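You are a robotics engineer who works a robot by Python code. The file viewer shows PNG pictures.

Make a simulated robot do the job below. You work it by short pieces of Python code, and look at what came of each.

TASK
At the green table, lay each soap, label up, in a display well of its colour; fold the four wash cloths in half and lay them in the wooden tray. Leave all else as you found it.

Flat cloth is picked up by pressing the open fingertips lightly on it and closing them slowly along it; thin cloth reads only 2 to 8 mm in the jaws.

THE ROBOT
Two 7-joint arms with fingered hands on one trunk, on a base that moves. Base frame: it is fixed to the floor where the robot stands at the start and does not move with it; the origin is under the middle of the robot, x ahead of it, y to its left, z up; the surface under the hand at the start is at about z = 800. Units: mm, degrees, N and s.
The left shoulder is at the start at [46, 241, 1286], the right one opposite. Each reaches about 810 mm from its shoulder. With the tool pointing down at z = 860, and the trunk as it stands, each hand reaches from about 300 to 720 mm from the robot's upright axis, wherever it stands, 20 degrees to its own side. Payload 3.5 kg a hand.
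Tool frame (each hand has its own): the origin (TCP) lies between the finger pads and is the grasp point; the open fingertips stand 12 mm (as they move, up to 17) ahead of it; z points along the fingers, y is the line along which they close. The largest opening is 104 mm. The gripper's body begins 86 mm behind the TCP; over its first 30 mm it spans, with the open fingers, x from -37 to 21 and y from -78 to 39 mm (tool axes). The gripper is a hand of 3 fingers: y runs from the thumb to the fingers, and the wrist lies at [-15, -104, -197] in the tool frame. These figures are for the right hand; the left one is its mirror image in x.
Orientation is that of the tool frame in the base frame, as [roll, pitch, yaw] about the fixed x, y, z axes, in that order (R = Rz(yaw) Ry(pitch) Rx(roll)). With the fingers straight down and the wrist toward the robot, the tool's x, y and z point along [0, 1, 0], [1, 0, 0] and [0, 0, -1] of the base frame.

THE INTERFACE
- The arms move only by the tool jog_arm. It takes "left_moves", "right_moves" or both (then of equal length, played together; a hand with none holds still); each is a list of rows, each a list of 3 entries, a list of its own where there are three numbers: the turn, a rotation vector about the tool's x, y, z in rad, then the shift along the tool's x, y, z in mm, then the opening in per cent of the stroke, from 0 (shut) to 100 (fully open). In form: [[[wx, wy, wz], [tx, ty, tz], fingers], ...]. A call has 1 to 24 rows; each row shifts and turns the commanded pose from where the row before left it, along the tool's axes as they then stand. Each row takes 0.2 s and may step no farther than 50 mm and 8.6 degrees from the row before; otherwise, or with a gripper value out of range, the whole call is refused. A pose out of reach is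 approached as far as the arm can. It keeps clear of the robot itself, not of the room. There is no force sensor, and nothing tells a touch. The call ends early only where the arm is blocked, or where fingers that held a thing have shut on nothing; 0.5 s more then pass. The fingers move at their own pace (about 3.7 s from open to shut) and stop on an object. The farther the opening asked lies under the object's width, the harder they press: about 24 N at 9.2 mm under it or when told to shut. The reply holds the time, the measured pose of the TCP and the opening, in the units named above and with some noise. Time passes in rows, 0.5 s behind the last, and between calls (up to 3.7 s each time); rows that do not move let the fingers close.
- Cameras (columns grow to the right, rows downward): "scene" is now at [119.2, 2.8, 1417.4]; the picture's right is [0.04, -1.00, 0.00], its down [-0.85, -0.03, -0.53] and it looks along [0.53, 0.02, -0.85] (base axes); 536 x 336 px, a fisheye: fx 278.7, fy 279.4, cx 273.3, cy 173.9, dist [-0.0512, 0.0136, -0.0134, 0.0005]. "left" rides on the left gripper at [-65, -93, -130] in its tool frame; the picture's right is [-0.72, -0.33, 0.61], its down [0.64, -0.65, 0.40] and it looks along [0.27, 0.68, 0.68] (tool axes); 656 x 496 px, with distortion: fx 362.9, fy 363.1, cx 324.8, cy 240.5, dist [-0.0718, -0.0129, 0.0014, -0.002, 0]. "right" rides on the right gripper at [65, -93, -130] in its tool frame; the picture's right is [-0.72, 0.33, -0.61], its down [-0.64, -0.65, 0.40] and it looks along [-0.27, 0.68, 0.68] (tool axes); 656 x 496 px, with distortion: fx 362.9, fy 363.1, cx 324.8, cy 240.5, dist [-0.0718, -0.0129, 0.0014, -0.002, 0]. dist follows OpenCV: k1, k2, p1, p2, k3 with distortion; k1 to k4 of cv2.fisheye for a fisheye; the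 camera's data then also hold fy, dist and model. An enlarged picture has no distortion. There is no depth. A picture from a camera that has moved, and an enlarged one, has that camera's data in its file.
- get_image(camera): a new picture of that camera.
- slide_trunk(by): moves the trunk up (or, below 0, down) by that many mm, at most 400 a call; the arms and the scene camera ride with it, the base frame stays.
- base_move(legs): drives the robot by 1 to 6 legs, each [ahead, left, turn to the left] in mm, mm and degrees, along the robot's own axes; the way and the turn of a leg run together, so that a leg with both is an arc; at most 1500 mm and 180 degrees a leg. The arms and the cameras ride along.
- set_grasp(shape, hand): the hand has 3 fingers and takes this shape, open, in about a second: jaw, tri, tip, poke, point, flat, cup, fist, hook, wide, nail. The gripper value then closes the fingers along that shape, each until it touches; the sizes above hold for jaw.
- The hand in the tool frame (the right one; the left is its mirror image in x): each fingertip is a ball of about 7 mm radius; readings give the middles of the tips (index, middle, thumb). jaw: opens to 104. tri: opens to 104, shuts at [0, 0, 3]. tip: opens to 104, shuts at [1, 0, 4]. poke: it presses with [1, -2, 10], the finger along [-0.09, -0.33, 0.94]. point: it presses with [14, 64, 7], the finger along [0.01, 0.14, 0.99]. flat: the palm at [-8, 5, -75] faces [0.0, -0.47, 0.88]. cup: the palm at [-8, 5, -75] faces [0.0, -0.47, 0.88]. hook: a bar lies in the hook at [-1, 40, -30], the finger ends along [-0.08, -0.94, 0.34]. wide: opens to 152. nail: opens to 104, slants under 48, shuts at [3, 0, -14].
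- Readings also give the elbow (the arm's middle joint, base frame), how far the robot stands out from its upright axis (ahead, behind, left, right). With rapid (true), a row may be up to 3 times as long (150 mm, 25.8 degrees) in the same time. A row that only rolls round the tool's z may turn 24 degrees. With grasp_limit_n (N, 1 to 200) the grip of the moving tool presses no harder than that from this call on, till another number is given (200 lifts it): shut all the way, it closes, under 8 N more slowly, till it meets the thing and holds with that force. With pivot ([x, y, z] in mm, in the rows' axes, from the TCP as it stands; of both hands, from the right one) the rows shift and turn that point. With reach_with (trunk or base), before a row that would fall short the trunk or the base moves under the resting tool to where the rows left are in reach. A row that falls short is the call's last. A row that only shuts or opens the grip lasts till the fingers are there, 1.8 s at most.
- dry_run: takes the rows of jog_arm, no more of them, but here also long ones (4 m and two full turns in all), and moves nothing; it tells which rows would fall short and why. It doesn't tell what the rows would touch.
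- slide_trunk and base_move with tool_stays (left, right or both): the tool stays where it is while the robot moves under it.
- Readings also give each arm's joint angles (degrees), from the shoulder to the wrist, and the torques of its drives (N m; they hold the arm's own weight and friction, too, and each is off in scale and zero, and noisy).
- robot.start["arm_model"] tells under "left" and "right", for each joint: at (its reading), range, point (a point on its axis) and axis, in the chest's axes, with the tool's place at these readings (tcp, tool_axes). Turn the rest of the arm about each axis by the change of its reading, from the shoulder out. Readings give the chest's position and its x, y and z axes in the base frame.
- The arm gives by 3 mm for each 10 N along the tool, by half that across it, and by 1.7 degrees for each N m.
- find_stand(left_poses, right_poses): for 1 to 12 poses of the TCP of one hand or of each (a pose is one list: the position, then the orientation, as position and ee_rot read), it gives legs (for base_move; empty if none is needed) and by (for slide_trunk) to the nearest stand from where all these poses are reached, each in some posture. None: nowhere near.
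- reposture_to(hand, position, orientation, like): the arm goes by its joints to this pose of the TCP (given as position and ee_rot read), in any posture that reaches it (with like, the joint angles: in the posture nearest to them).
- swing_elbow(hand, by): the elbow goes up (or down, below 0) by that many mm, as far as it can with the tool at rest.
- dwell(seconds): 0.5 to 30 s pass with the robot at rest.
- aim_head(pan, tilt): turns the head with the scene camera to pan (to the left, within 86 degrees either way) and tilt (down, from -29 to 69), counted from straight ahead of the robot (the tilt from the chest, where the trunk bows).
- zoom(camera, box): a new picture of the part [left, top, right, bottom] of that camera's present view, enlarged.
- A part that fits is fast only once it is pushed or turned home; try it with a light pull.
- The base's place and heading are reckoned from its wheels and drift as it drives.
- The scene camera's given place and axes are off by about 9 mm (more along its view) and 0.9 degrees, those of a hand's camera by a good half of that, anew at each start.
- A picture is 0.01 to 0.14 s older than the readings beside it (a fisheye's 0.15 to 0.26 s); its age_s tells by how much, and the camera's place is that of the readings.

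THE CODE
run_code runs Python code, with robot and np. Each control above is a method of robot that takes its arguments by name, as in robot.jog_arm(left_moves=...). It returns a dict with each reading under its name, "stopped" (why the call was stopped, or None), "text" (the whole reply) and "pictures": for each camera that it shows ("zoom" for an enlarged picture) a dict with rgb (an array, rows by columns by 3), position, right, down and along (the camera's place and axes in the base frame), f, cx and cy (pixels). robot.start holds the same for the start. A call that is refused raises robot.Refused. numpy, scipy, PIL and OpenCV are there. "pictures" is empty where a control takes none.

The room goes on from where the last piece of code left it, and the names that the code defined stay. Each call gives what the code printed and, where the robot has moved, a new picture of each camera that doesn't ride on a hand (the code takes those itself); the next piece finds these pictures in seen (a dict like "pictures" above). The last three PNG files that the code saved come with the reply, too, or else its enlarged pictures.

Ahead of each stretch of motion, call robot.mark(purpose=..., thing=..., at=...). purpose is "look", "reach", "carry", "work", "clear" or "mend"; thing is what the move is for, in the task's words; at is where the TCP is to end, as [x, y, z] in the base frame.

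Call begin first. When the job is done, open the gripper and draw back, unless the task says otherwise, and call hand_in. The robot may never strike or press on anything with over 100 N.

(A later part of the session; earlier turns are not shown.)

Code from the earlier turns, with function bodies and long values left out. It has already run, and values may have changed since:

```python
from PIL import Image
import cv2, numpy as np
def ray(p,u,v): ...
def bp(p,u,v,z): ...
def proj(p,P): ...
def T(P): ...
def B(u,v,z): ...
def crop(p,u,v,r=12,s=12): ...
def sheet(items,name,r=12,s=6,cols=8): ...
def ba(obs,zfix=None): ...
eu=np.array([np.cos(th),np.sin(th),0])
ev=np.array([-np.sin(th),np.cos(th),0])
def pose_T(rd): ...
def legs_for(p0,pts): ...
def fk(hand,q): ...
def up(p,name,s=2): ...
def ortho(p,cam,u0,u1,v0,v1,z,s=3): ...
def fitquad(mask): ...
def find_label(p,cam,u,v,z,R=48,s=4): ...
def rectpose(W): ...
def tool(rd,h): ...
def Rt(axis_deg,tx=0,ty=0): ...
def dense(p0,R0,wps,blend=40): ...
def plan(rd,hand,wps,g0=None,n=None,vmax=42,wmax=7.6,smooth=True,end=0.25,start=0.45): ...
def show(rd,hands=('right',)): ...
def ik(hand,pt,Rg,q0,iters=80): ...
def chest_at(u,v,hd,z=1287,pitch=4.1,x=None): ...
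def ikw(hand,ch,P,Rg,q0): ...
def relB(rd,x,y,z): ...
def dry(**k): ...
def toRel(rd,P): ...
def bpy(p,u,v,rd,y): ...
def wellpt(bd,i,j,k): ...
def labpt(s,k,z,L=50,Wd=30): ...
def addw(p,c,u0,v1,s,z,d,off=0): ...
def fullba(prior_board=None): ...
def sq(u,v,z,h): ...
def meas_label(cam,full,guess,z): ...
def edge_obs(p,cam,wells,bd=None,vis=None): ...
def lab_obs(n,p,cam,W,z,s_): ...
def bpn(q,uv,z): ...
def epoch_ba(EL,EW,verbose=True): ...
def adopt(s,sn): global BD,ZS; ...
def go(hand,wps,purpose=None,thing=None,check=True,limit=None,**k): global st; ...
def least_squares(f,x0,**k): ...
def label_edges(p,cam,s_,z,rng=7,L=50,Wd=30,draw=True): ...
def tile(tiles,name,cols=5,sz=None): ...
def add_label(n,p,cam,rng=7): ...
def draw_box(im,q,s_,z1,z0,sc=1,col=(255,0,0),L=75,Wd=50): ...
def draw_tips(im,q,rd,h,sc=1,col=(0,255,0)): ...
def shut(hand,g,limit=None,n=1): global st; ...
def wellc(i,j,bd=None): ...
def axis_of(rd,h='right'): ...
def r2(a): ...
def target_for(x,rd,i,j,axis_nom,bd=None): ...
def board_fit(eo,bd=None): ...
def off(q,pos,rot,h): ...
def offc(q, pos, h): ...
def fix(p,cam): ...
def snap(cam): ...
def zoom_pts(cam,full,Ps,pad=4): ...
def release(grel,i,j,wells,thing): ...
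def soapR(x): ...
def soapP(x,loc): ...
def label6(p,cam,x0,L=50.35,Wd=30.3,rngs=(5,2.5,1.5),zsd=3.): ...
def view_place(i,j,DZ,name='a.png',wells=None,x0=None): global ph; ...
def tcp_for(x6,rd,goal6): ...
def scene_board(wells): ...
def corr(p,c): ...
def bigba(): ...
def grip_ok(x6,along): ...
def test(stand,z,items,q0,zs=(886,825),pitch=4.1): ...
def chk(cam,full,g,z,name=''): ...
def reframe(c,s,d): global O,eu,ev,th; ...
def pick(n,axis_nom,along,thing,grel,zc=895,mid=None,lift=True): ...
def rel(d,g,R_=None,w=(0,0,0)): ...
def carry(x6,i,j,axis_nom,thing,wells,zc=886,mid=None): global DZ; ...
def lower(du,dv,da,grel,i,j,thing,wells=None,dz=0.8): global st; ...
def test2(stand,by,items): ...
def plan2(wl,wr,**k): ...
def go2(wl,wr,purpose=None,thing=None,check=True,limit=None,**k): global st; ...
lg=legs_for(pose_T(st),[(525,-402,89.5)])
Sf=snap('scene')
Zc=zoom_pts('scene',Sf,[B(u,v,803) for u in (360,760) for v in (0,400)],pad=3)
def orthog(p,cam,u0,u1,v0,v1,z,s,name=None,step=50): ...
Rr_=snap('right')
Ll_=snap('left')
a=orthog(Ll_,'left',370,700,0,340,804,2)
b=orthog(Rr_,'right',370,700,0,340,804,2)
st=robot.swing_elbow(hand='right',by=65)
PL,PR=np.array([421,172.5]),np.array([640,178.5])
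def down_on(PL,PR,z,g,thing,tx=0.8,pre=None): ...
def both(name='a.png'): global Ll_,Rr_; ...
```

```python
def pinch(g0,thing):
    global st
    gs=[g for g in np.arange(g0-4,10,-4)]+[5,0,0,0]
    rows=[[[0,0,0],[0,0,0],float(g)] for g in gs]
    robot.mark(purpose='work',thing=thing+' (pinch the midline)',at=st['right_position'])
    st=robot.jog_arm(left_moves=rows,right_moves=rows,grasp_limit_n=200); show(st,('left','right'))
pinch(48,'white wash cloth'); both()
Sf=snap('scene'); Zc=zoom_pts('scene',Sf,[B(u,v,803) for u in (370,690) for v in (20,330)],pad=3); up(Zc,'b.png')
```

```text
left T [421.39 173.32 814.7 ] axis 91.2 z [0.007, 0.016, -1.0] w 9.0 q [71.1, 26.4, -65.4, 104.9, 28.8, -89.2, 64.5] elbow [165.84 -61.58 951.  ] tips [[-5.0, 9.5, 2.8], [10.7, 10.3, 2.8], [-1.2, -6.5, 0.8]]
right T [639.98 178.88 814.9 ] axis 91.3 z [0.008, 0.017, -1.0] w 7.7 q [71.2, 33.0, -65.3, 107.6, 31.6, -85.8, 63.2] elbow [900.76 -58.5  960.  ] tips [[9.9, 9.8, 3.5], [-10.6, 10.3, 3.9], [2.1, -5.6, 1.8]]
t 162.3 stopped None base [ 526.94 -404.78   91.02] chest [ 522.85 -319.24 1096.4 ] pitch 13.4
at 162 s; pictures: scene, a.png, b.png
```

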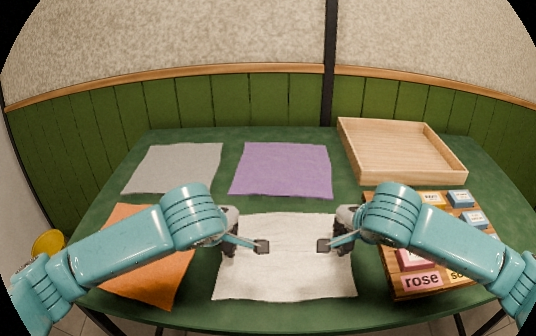

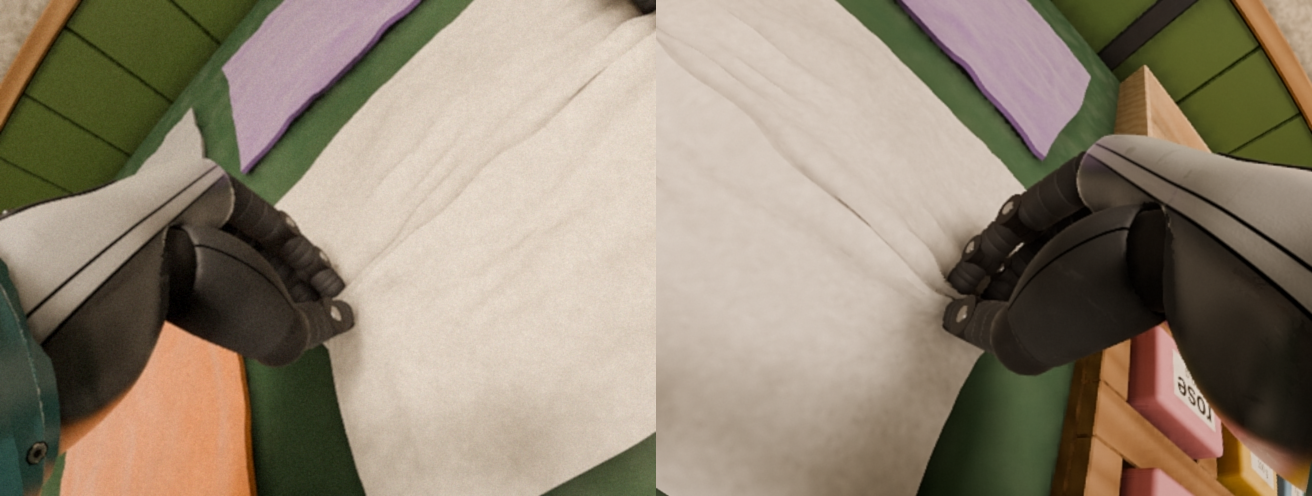

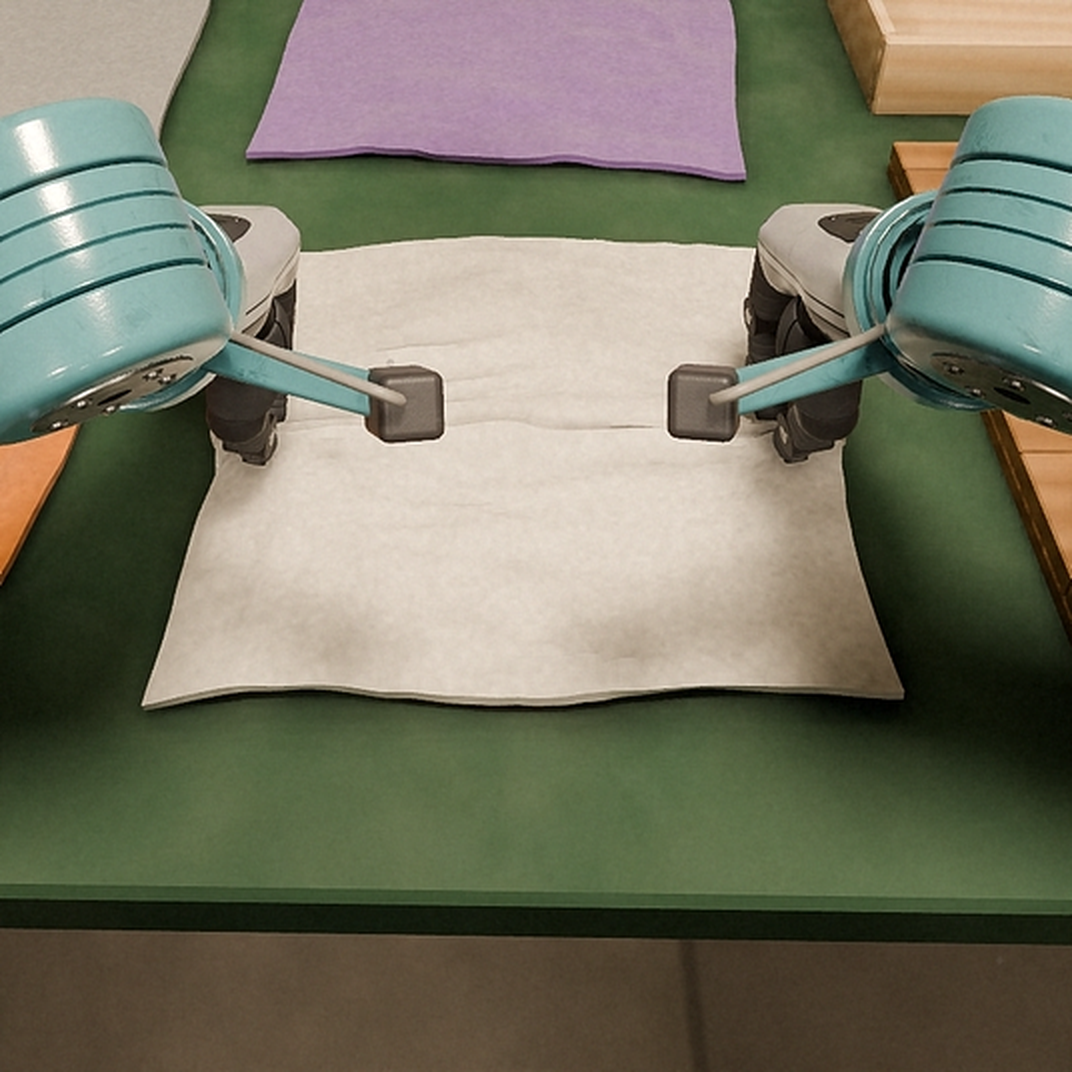

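```python
orthog(Zc,'scene',370,700,20,340,804,2,'b.png')
def lift(thing,z=1000,tx=22,dv=0):
    l=T(st['left_position']); r_=T(st['right_position']); AX=(axis_of(st,'left')+axis_of(st,'right'))/2
    w=[[(B(P[0],P[1],P[2]+25),Rt(AX,1),0,12),(B(P[0],P[1],P[2]+110),Rt(AX,8),0,24),(B(P[0],P[1]+dv,z),Rt(AX,tx),0,26)] for P in (l,r_)]
    return go2(w[0],w[1],'work',thing+' (lift into the fold)')
lift('white wash cloth'); show(st,('left','right')); both()
```

```text
STOPPED stopped in row 11 (left hand): the held thing left the tool; the commanded pose is now the measured one
left T [421.13 173.63 996.3 ] axis 91.7 z [0.149, 0.337, -0.93] w 0.0 q [85.9, 27.1, -60.6, 120.8, 25.8, -102.7, 67.2] elbow [ 160.91  -35.11 1021.  ] tips [[-6.7, 1.9, 4.3], [11.3, 3.9, 2.7], [1.0, 7.9, -1.6]]
right T [639.86 180.05 997.1 ] axis 91.4 z [0.149, 0.335, -0.93] w 5.1 q [85.0, 34.5, -58.5, 123.4, 29.3, -98.2, 65.3] elbow [ 908.27  -37.15 1023.  ] tips [[2.3, 11.5, 2.7], [-11.2, 8.7, 3.0], [-0.5, -5.1, 0.8]]
t 164.8 stopped stopped in row 11 (left hand): the held thing left the tool; the commanded pose is now the measured one base [ 526.94 -404.78   91.02] chest [ 522.82 -318.48 1096.4 ] pitch 13.4
at 165 s; pictures: scene, b.png, a.png
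```

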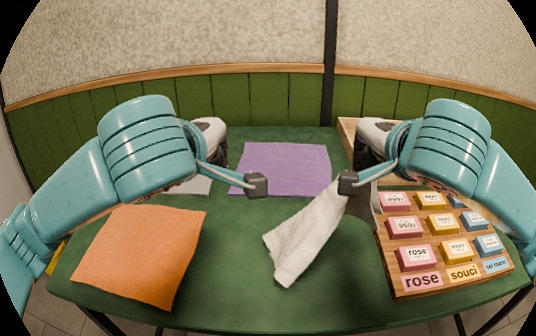

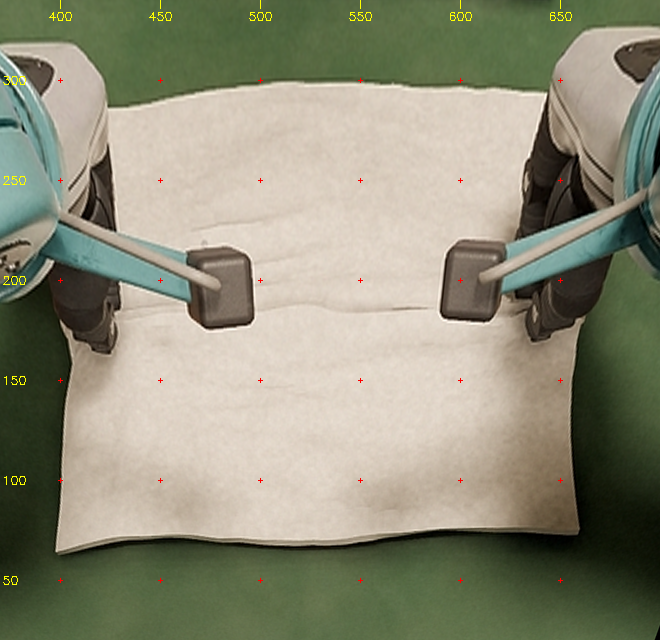

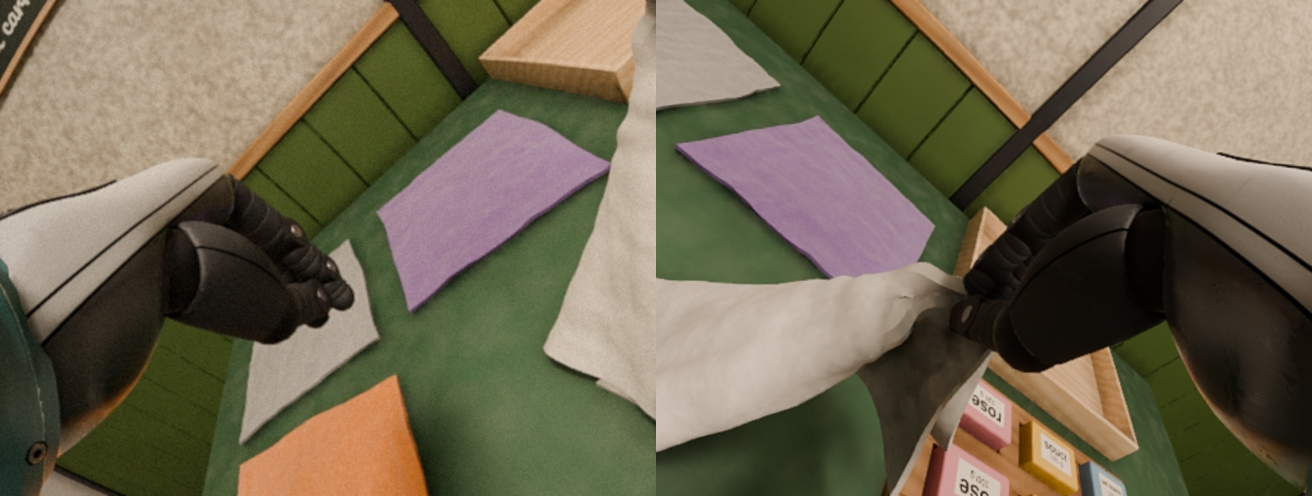

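```python
Sf=snap('scene'); Zc=fix(robot.zoom(camera='scene',box=[245,160,405,310])['pictures']['zoom'],'scene'); up(Zc,'a.png')
zl=fix(robot.zoom(camera='left',box=[250,200,400,350])['pictures']['zoom'],'left'); zr=fix(robot.zoom(camera='right',box=[220,210,400,390])['pictures']['zoom'],'right')
g_=lambda p:np.clip((p['rgb']/255.)**0.65*255,0,255).astype(np.uint8)[:496]
Image.fromarray(np.hstack([g_(zl),g_(zr)])).save('b.png')
zl2=fix(robot.zoom(camera='left',box=[456,0,656,496])['pictures']['zoom'],'left'); up(zl2,'c.png',1)
```

```text
at 167 s; pictures: a.png, b.png, c.png
```

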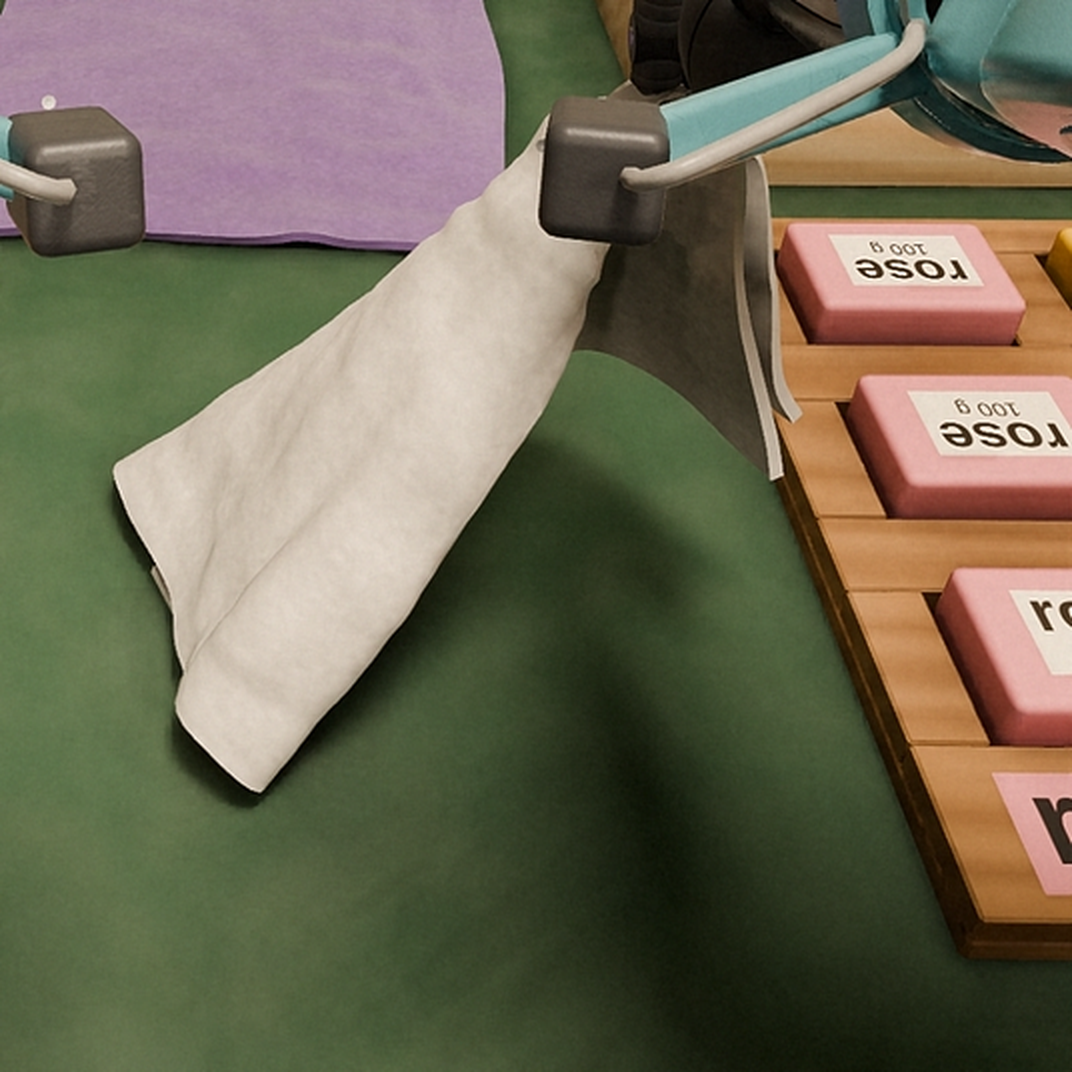

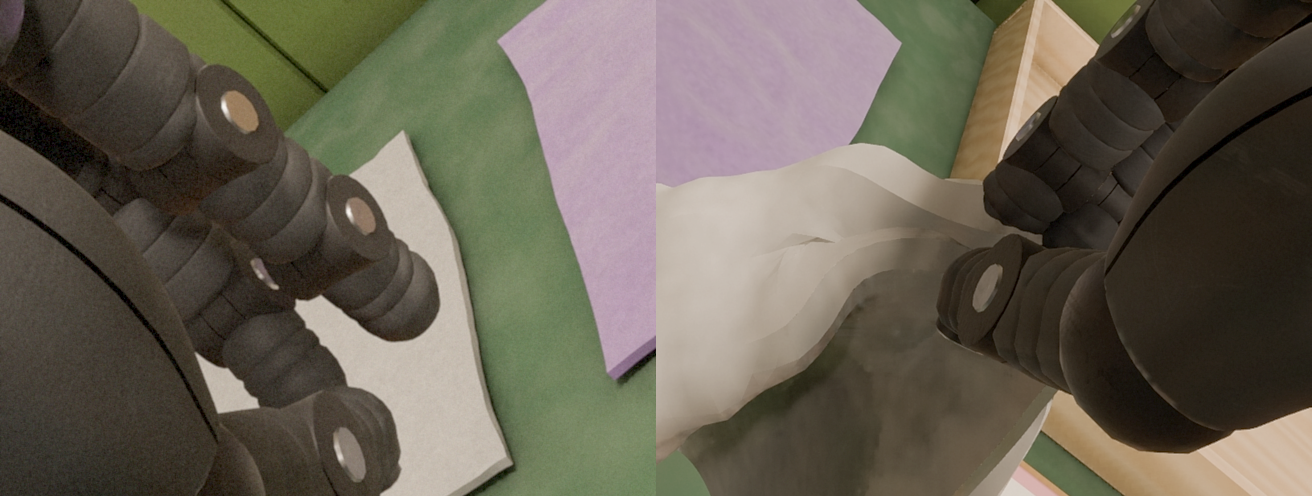

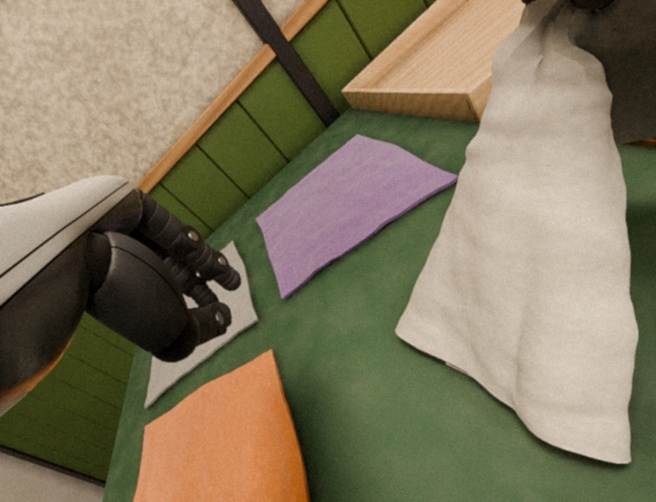

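```python
def tri(views):
    A=np.zeros((3,3)); b=np.zeros(3)
    for p,c,u,v in views:
        q=corr(p,c); d=ray(q,u,v); M=np.eye(3)-np.outer(d,d); A+=M; b+=M@q['position']
    P=np.linalg.solve(A,b); return T(P),[float(np.linalg.norm(np.cross(ray(corr(p,c),u,v),P-corr(p,c)['position'])).round(1)) for p,c,u,v in views]
pts={'topcorner':((113,468),(395,333)),'lowcorner':((152,568),(447,365)),'valley':((186,672),(517,412)),'bump':((176,708),(535,440)),'fold':((261,792),(630,463))}
for n,(a_,b_) in pts.items(): print(n,tri([(Zc,'scene',a_[0]/2,a_[1]/2),(zl2,'left',*b_)]))
zr2=fix(robot.zoom(camera='right',box=[0,240,340,496])['pictures']['zoom'],'right'); up(zr2,'b.png')
zs=zoom_pts('scene',Sf,[B(u,v,810) for u in (470,560) for v in (70,220)],pad=3); up(zs,'c.png')
a=orthog(Zc,'scene',440,700,40,300,810,2.5); b=orthog(zl2,'left',440,700,40,300,810,2.5); Image.fromarray(np.hstack([a,b])).save('a.png')
```

```text
topcorner (array([480.67, 219.05, 810.47]), [0.3, 0.3])
lowcorner (array([496.39, 172.87, 813.08]), [0.5, 0.5])
valley (array([508.63, 126.59, 822.1 ]), [0.7, 0.7])
bump (array([505.28, 110.46, 827.28]), [1.4, 1.4])
fold (array([531.36,  94.29, 810.49]), [0.9, 0.9])
at 167 s; pictures: b.png, c.png, a.png
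```

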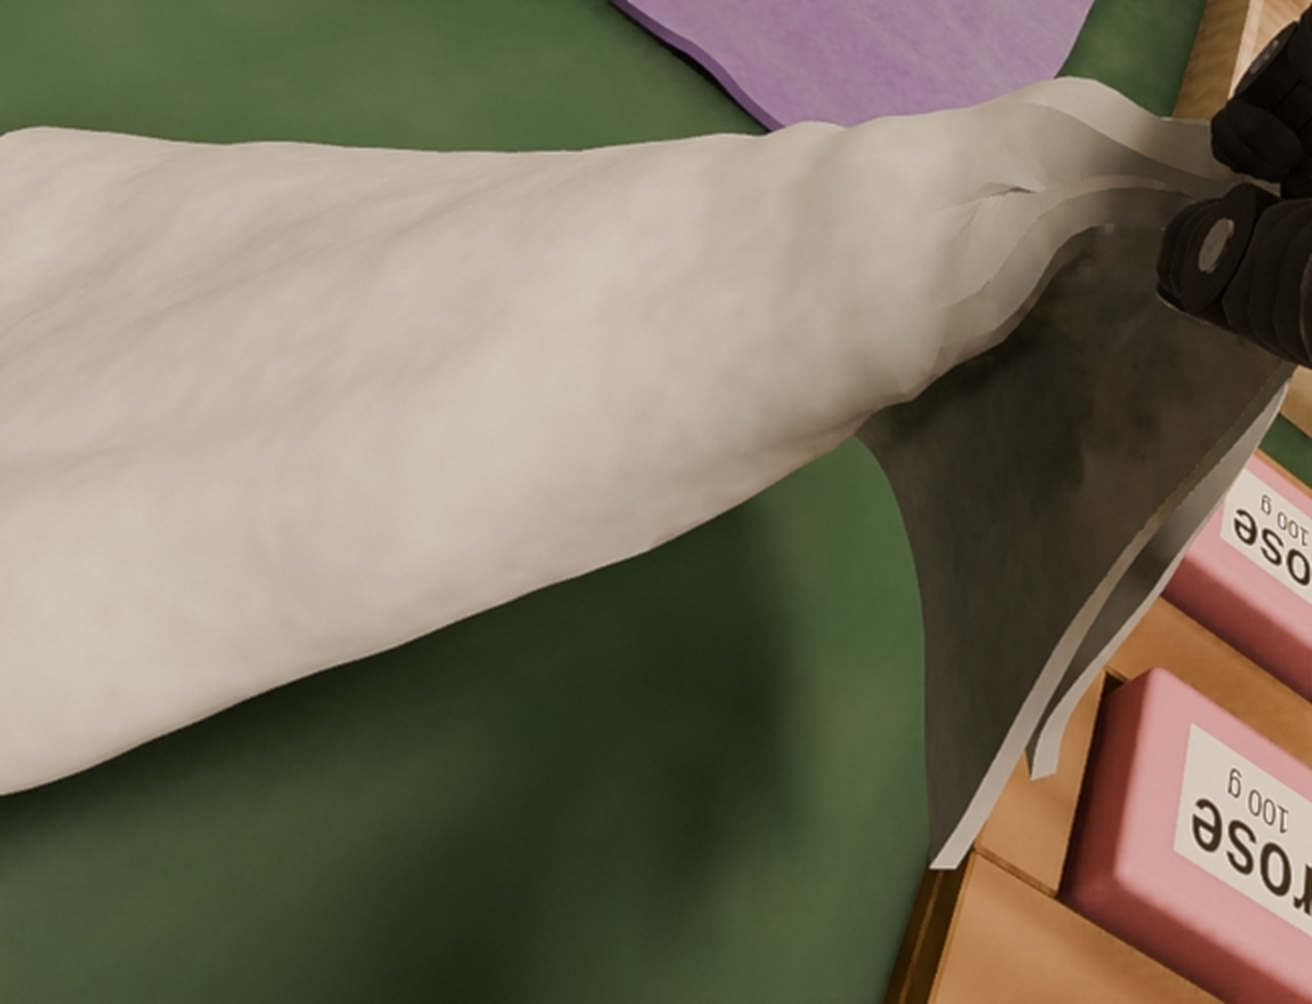

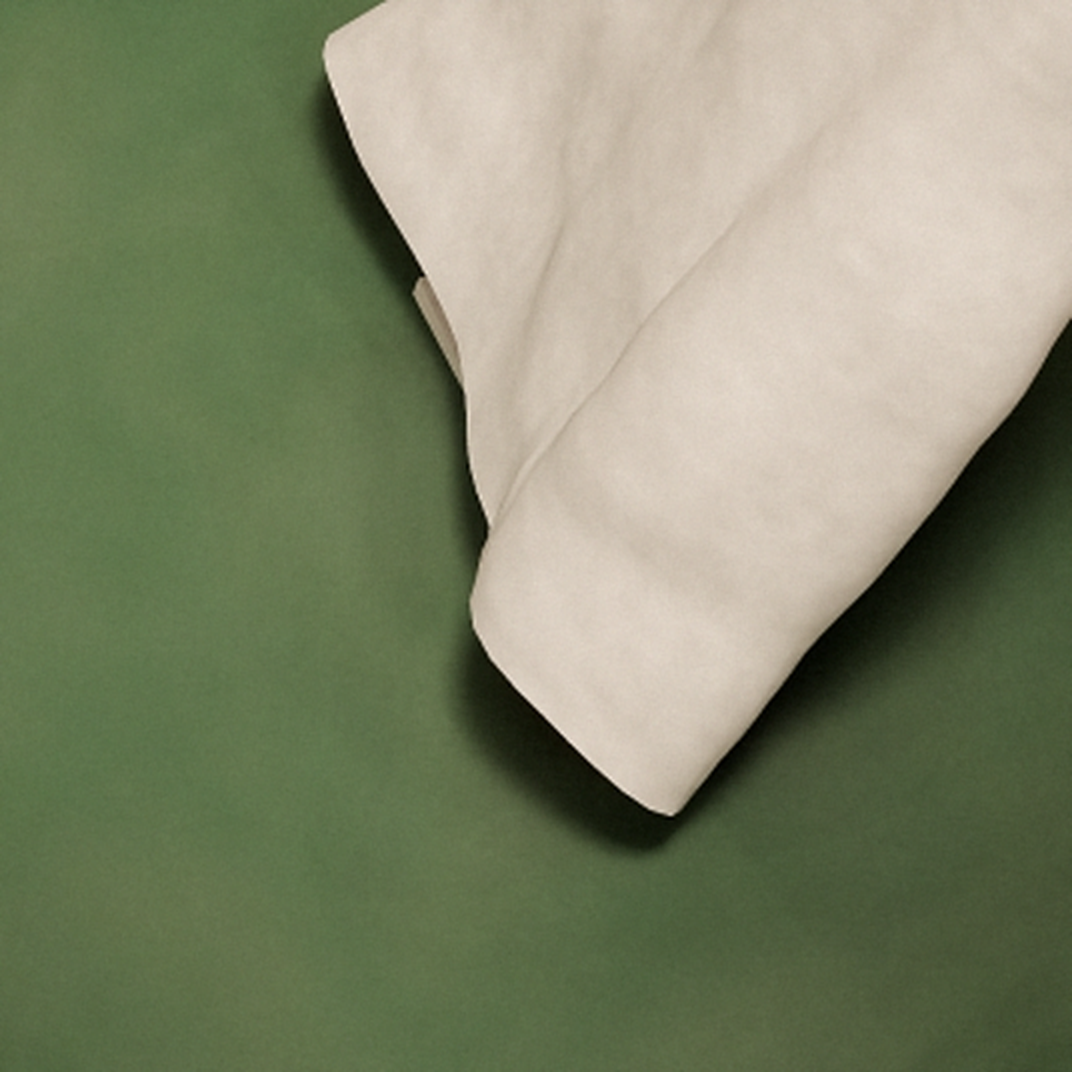

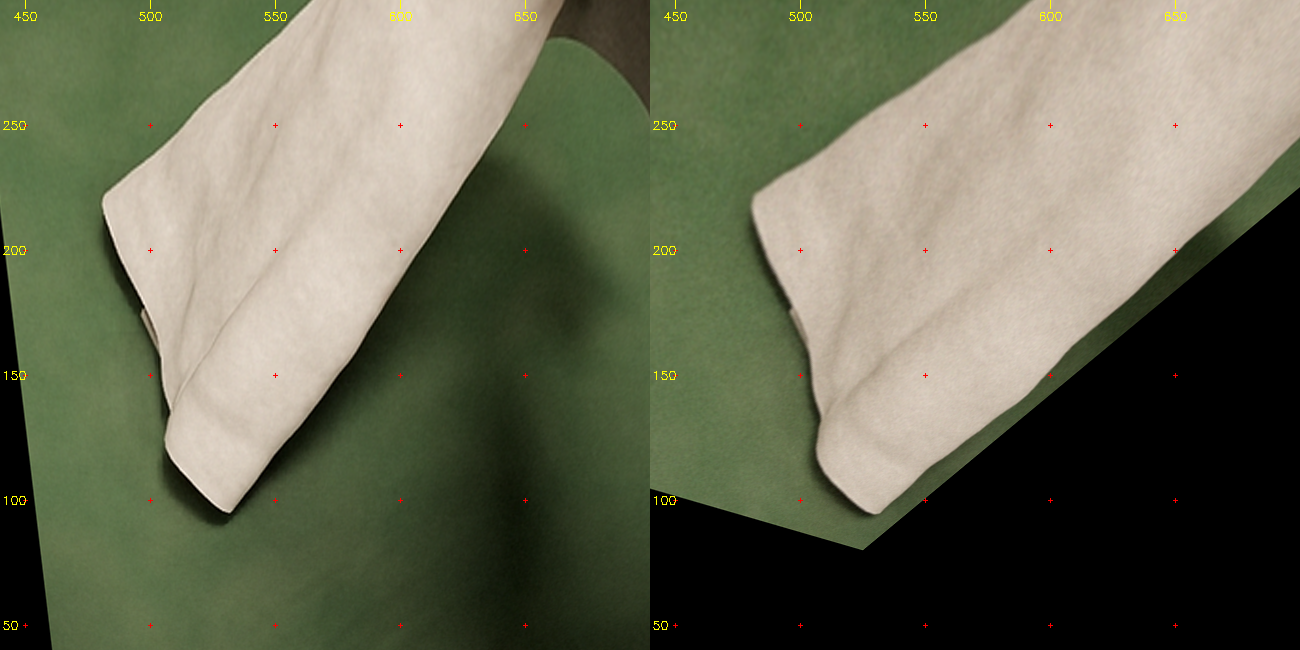

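```python
wr=[(B(615,180,1060),Rt(91,33),0,22),(B(600,190,1135),Rt(91,48),0,22)]
wl=[(B(415,170,960),Rt(90,12,-45),100),(B(440,180,905),Rt(90,0,-85),100)]
print(np.round([[Rt(90,0,-85)[:,k]@e for e in (eu,ev,[0,0,1])] for k in range(3)],2))
a,b=plan2(wl,wr); print(len(a[0]),robot.dry_run(left_moves=a[0],right_moves=b[0])['text'])
def sim(hand,pos,rot,rd=None):
    rd=rd or st; ch=(np.array(rd['chest position']),np.array(rd['chest axes']).T); q=rd[hand+'_joint angles']; out=[]
    for P_,R_ in zip(pos,rot): q,e,el=ikw(hand,ch,P_,R_,q); out.append([e,*el,*T(P_+R_@[15 if hand=='left' else -15,-104,-197])])
    return np.array(out).round(),q
print(sim('left',a[1],a[2])); print(sim('right',b[1],b[2]))
```

```text
[[-0.09 -0.   -1.  ]
 [ 0.    1.    0.  ]
 [ 1.    0.   -0.09]]
14 every row is in reach
left fingertips at the last pose, as now bent (base frame): [[724.0, -446.0, 913.0], [720.0, -447.0, 894.0], [708.0, -461.0, 900.0]]
right fingertips at the last pose, as now bent (base frame): [[867.0, -499.0, 1140.0], [878.0, -506.0, 1139.0], [864.0, -512.0, 1130.0]]
(array([[   0.,  153.,  -41., 1016.,  399.,    5., 1140.],
       [   0.,  138.,  -52., 1005.,  378.,    8., 1137.],
       [   0.,  122.,  -67.,  992.,  353.,   13., 1130.],
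       [   0.,  107.,  -83.,  980.,  329.,   18., 1119.],
       [   0.,   95.,  -99.,  969.,  307.,   25., 1105.],
       [   0.,   86., -115.,  958.,  286.,   32., 1087.],
       [   0.,   79., -130.,  949.,  267.,   40., 1067.],
       [   0.,   76., -142.,  939.,  254.,   46., 1045.],
       [   0.,   77., -152.,  929.,  245.,   52., 1021.],
       [   0.,   80., -159.,  919.,  240.,   59.,  994.],
       [   0.,   86., -164.,  908.,  238.,   65.,  965.],
       [   0.,   97., -167.,  894.,  239.,   71.,  935.],
       [   0.,  109., -171.,  881.,  241.,   75.,  915.],
       [   0.,  116., -172.,  875.,  242.,   76.,  907.]]), array([ 39.95,  35.78, -33.41,  98.19, 100.64, -26.15,  31.7 ]))
(array([[   0.,  906.,  -36., 1025.,  657.,    9., 1144.],
       [   0.,  903.,  -33., 1028.,  652.,    4., 1148.],
       [   0.,  898.,  -30., 1032.,  647.,   -1., 1153.],
       [   0.,  894.,  -27., 1036.,  643.,   -5., 1158.],
       [   0.,  890.,  -24., 1040.,  638.,  -10., 1162.],
       [   0.,  887.,  -22., 1045.,  635.,  -13., 1167.],
       [   0.,  884.,  -20., 1049.,  632.,  -16., 1171.],
       [   0.,  882.,  -18., 1053.,  629.,  -19., 1174.],
       [   0.,  879.,  -17., 1057.,  626.,  -22., 1177.],
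       [   0.,  877.,  -15., 1061.,  624.,  -23., 1180.],
       [   0.,  875.,  -14., 1065.,  622.,  -25., 1184.],
       [   0.,  874.,  -13., 1069.,  620.,  -26., 1187.],
       [   0.,  873.,  -13., 1072.,  619.,  -26., 1189.],
       [   0.,  873.,  -12., 1073.,  619.,  -26., 1190.]]), array([ 96.73,  27.28, -61.99, 125.  ,  11.02, -99.77,  66.71]))
at 167 s; pictures: scene
```

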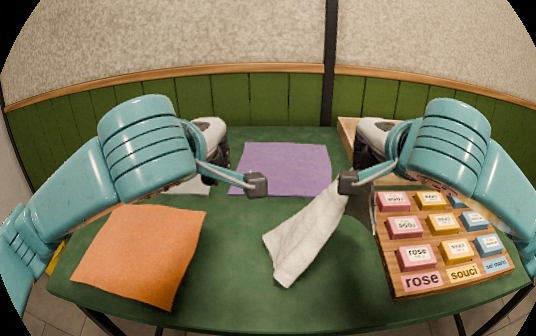

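```python
go2(wl,wr,'mend','white wash cloth (take the lost end again)',check=False); show(st,('left','right')); both()
Sf=snap('scene'); Zc=fix(robot.zoom(camera='scene',box=[220,90,420,290])['pictures']['zoom'],'scene'); up(Zc,'b.png')
```

```text
14 rows; errL [ 0.13  0.02 -0.5 ] errR [-0.16  0.49 -0.1 ]
left T [440.11 180.08 904.5 ] axis 89.8 z [0.897, -0.434, -0.084] w 103.7 q [39.1, 34.5, -31.6, 97.7, 100.3, -27.8, 30.8] elbow [ 121.04 -174.    871.  ] tips [[-6.0, 58.0, 3.3], [10.7, 59.5, 4.2], [0.0, -59.1, 2.1]]
right T [ 599.64  190.37 1134.9 ] axis 91.1 z [0.308, 0.676, -0.669] w 4.8 q [96.1, 27.1, -61.4, 125.0, 10.7, -99.6, 66.1] elbow [ 872.   -12.4 1070. ] tips [[2.3, 11.5, 2.7], [-11.2, 8.7, 3.8], [-1.1, -4.5, 1.4]]
t 170.1 stopped None base [ 526.94 -404.78   91.02] chest [ 522.86 -318.35 1096.5 ] pitch 13.4
at 171 s; pictures: scene, a.png, b.png
```

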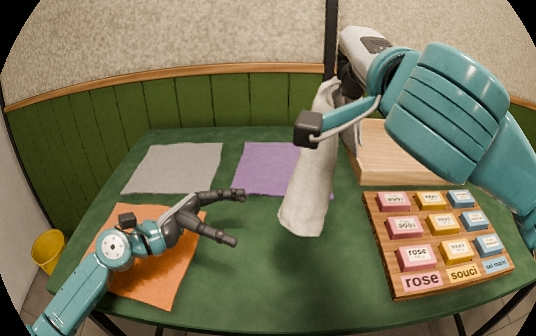

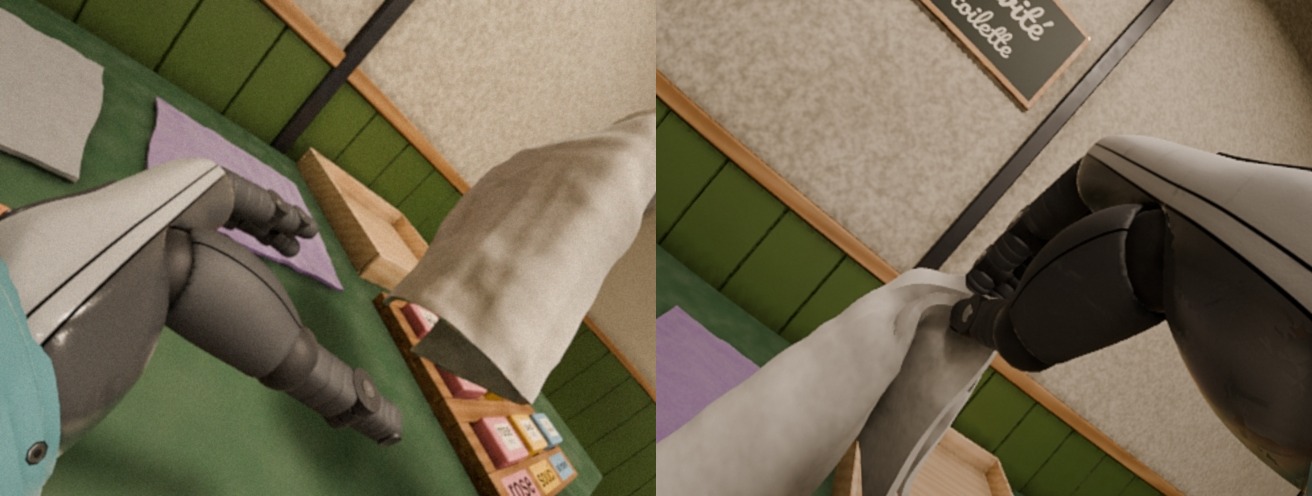

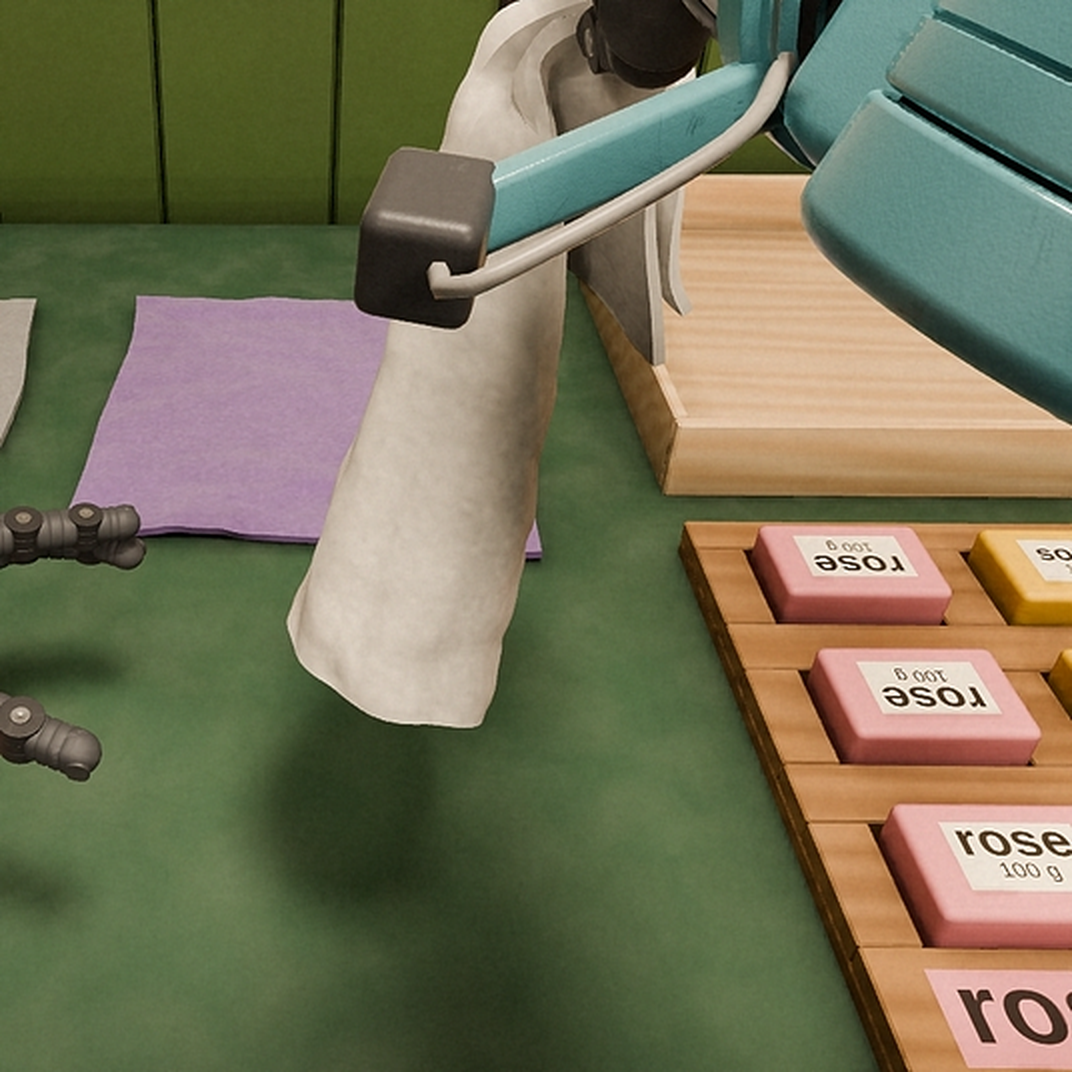

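```python
zl=fix(robot.zoom(camera='left',box=[370,250,580,420])['pictures']['zoom'],'left'); zs=fix(robot.zoom(camera='scene',box=[265,185,340,250])['pictures']['zoom'],'scene')
up(zl,'a.png'); up(zs,'b.png')
zr=fix(robot.zoom(camera='right',box=[0,250,360,496])['pictures']['zoom'],'right'); up(zr,'c.png')
```

```text
at 174 s; pictures: a.png, b.png, c.png
```

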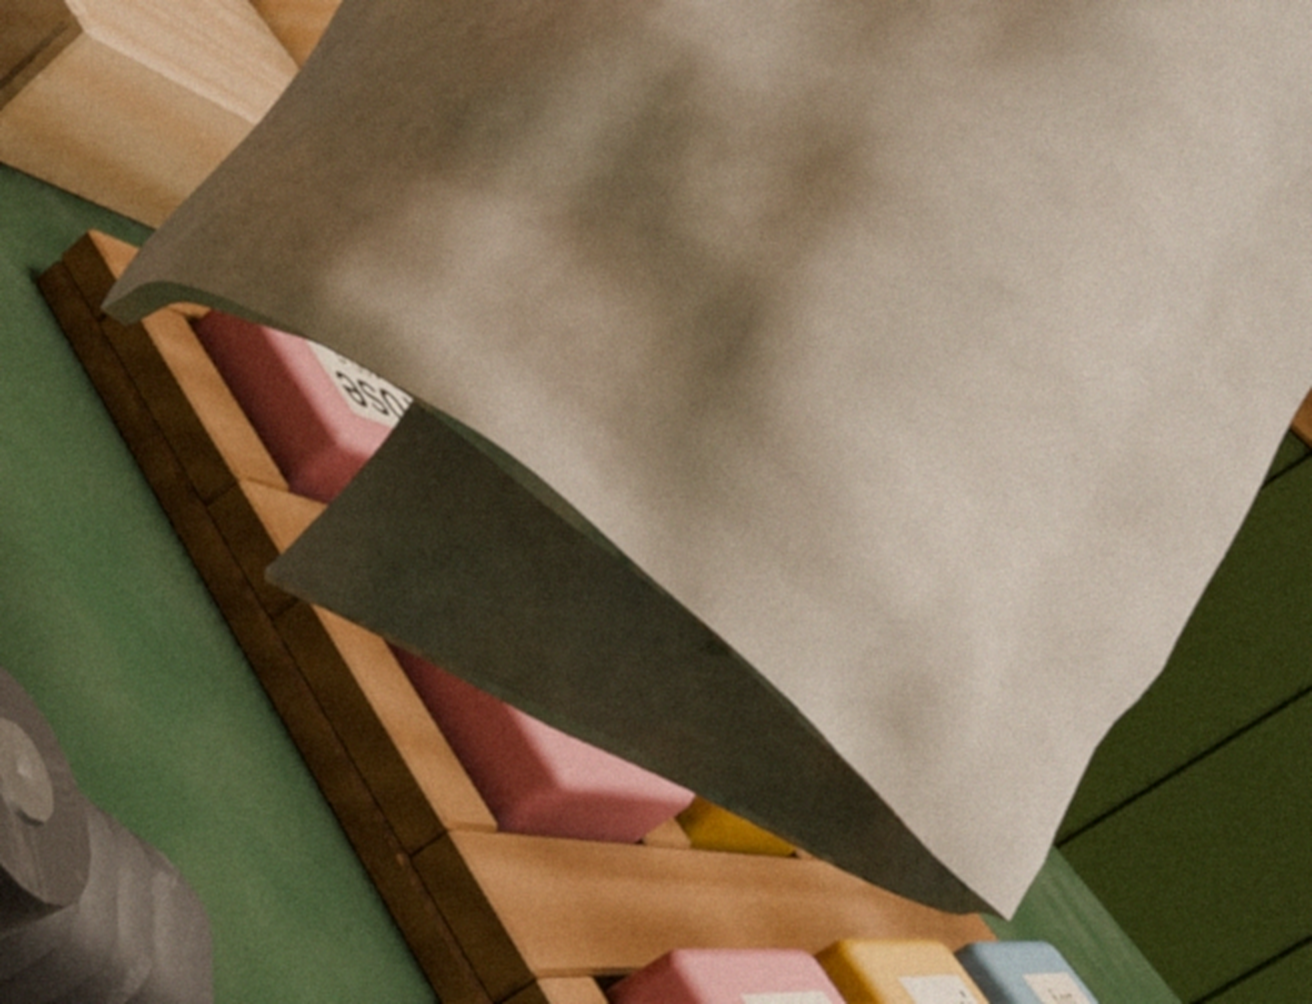

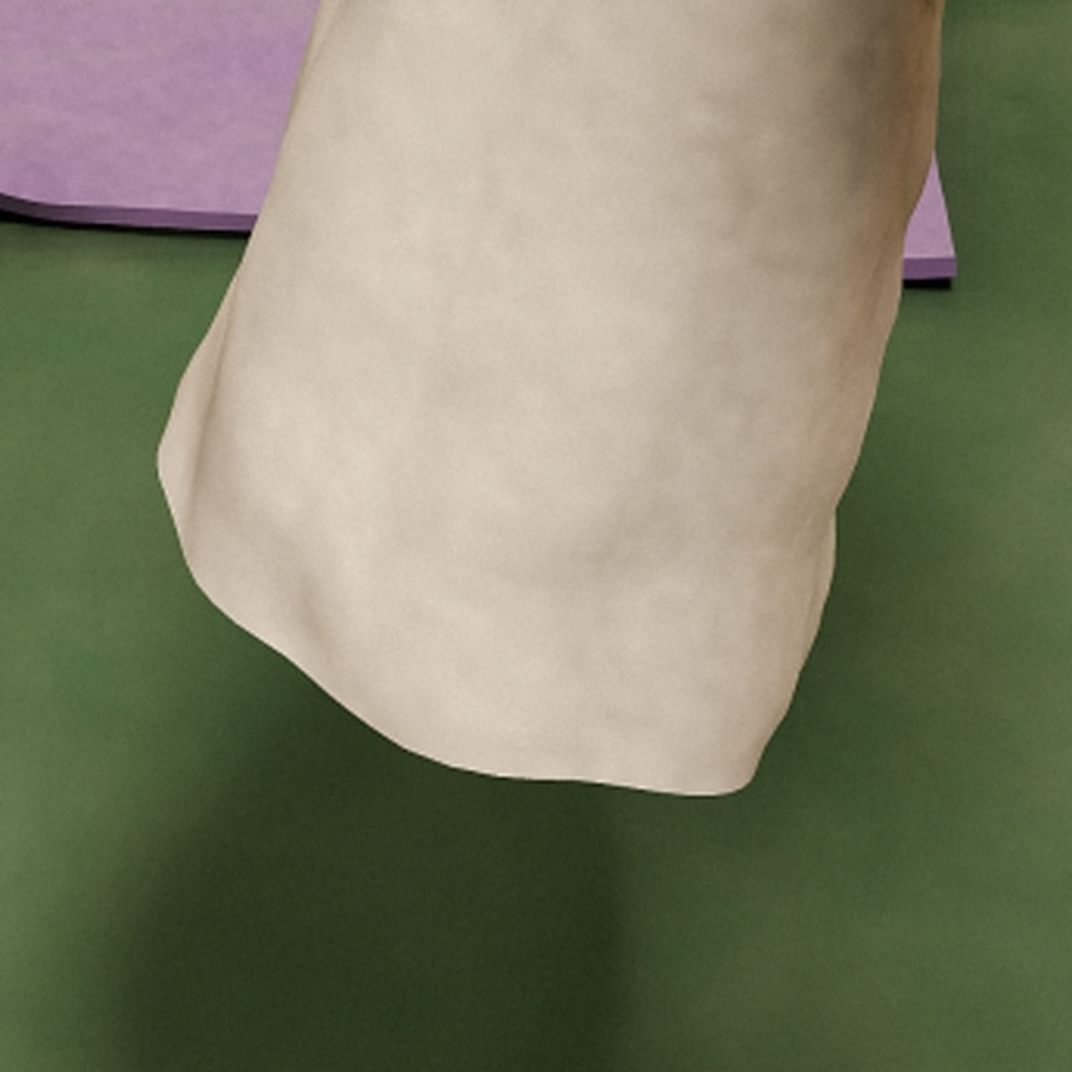

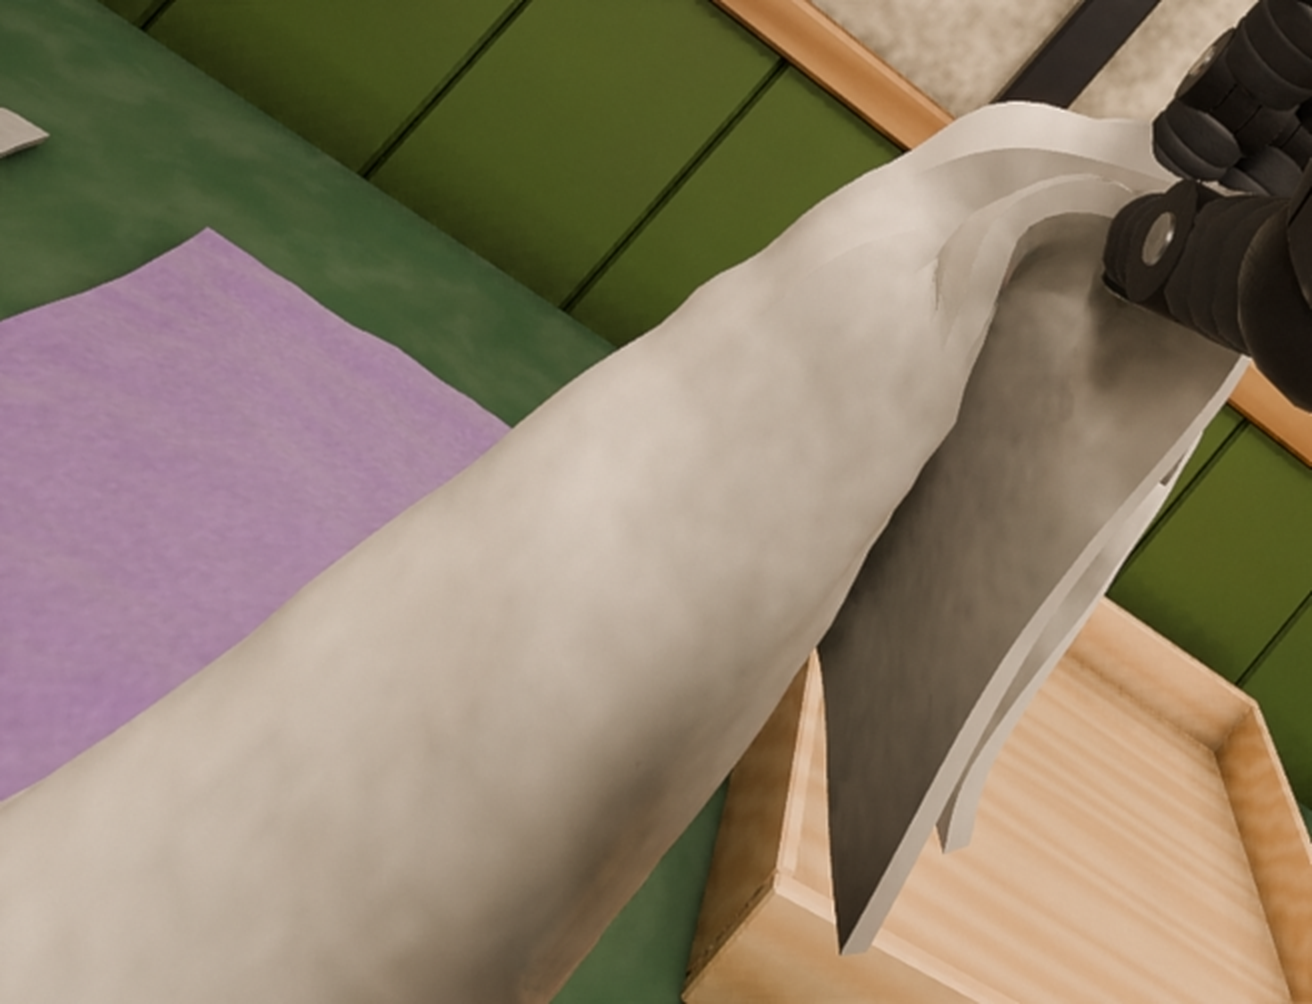

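```python
def dens(pts,n=200):
    pts=np.array(pts,float); s=np.r_[0,np.cumsum(np.linalg.norm(np.diff(pts,axis=0),axis=1))]; t=np.linspace(0,s[-1],n); return np.stack([np.interp(t,s,pts[:,k]) for k in (0,1)],1)
cl=dens([(105,308),(150,284),(200,288),(310,340),(412,398),(520,462),(620,550),(720,635),(800,712),(900,820),(960,878),(1008,918),(940,910),(830,862),(700,795),(500,700),(390,642),(268,573)],400)/2
qs=corr(zs,'scene'); ql=corr(zl,'left'); rl=np.array([ray(ql,*c) for c in cl]); base=ql['position']-qs['position']
for sp in [(158,465),(180,535),(200,585),(245,627),(290,655),(345,705),(400,745),(460,769),(520,778),(620,785),(720,795),(750,782)]:
    d=ray(qs,sp[0]/2,sp[1]/2); n=np.cross(base,d); n/=np.linalg.norm(n); e=rl@n
    ks=[k for k in range(len(e)-1) if e[k]*e[k+1]<=0] or [int(np.argmin(abs(e)))]
    print(sp,[( (cl[k]*2).round().tolist(),tri([(zs,'scene',sp[0]/2,sp[1]/2),(zl,'left',*cl[k])])[0].round().tolist()) for k in ks])
Pp=np.array(st['right_position'])
for nm,uv in (('A',(105,308)),('B',(268,573)),('F',(1008,918))):
    d=ray(ql,uv[0]/2,uv[1]/2); print(nm,[(t,T(ql['position']+t*d).round().tolist(),round(np.linalg.norm(ql['position']+t*d-Pp))) for t in (260,280,300,320,340,360)])
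```

```text
(158, 465) [([495.0, 447.0], [510.0, 159.0, 932.0])]
(180, 535) [([627.0, 556.0], [513.0, 144.0, 936.0])]
(200, 585) [([720.0, 635.0], [515.0, 134.0, 938.0])]
(245, 627) [([791.0, 703.0], [520.0, 128.0, 938.0]), ([319.0, 602.0], [521.0, 162.0, 903.0])]
(290, 655) [([828.0, 742.0], [525.0, 124.0, 938.0]), ([413.0, 654.0], [526.0, 153.0, 907.0])]
(345, 705) [([898.0, 817.0], [531.0, 117.0, 938.0]), ([615.0, 755.0], [532.0, 136.0, 918.0])]
(400, 745) [([957.0, 875.0], [536.0, 112.0, 938.0]), ([778.0, 835.0], [537.0, 123.0, 926.0])]
(460, 769) [([999.0, 910.0], [543.0, 109.0, 937.0]), ([879.0, 884.0], [543.0, 116.0, 930.0])]
(520, 778) [([996.0, 917.0], [549.0, 109.0, 936.0]), ([911.0, 897.0], [550.0, 114.0, 930.0])]
(620, 785) [([986.0, 915.0], [560.0, 111.0, 933.0]), ([915.0, 899.0], [561.0, 116.0, 928.0])]
(720, 795) [([952.0, 911.0], [571.0, 115.0, 928.0]), ([938.0, 909.0], [571.0, 116.0, 926.0])]
(750, 782) [([991.0, 904.0], [574.0, 114.0, 931.0]), ([861.0, 876.0], [576.0, 123.0, 921.0])]
A [(260, [519.0, 207.0, 899.0], 250), (280, [535.0, 217.0, 892.0], 253), (300, [551.0, 227.0, 886.0], 257), (320, [567.0, 237.0, 879.0], 262), (340, [583.0, 247.0, 872.0], 269), (360, [599.0, 257.0, 866.0], 277)]
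B [(260, [534.0, 174.0, 894.0], 251), (280, [551.0, 181.0, 887.0], 253), (300, [568.0, 188.0, 880.0], 257), (320, [585.0, 196.0, 873.0], 263), (340, [603.0, 203.0, 866.0], 269), (360, [620.0, 211.0, 859.0], 278)]
F [(260, [563.0, 110.0, 934.0], 220), (280, [582.0, 113.0, 930.0], 220), (300, [601.0, 115.0, 926.0], 222), (320, [621.0, 118.0, 922.0], 226), (340, [640.0, 120.0, 918.0], 232), (360, [660.0, 123.0, 914.0], 239)]
at 174 s; pictures: none, as the robot has not moved
```

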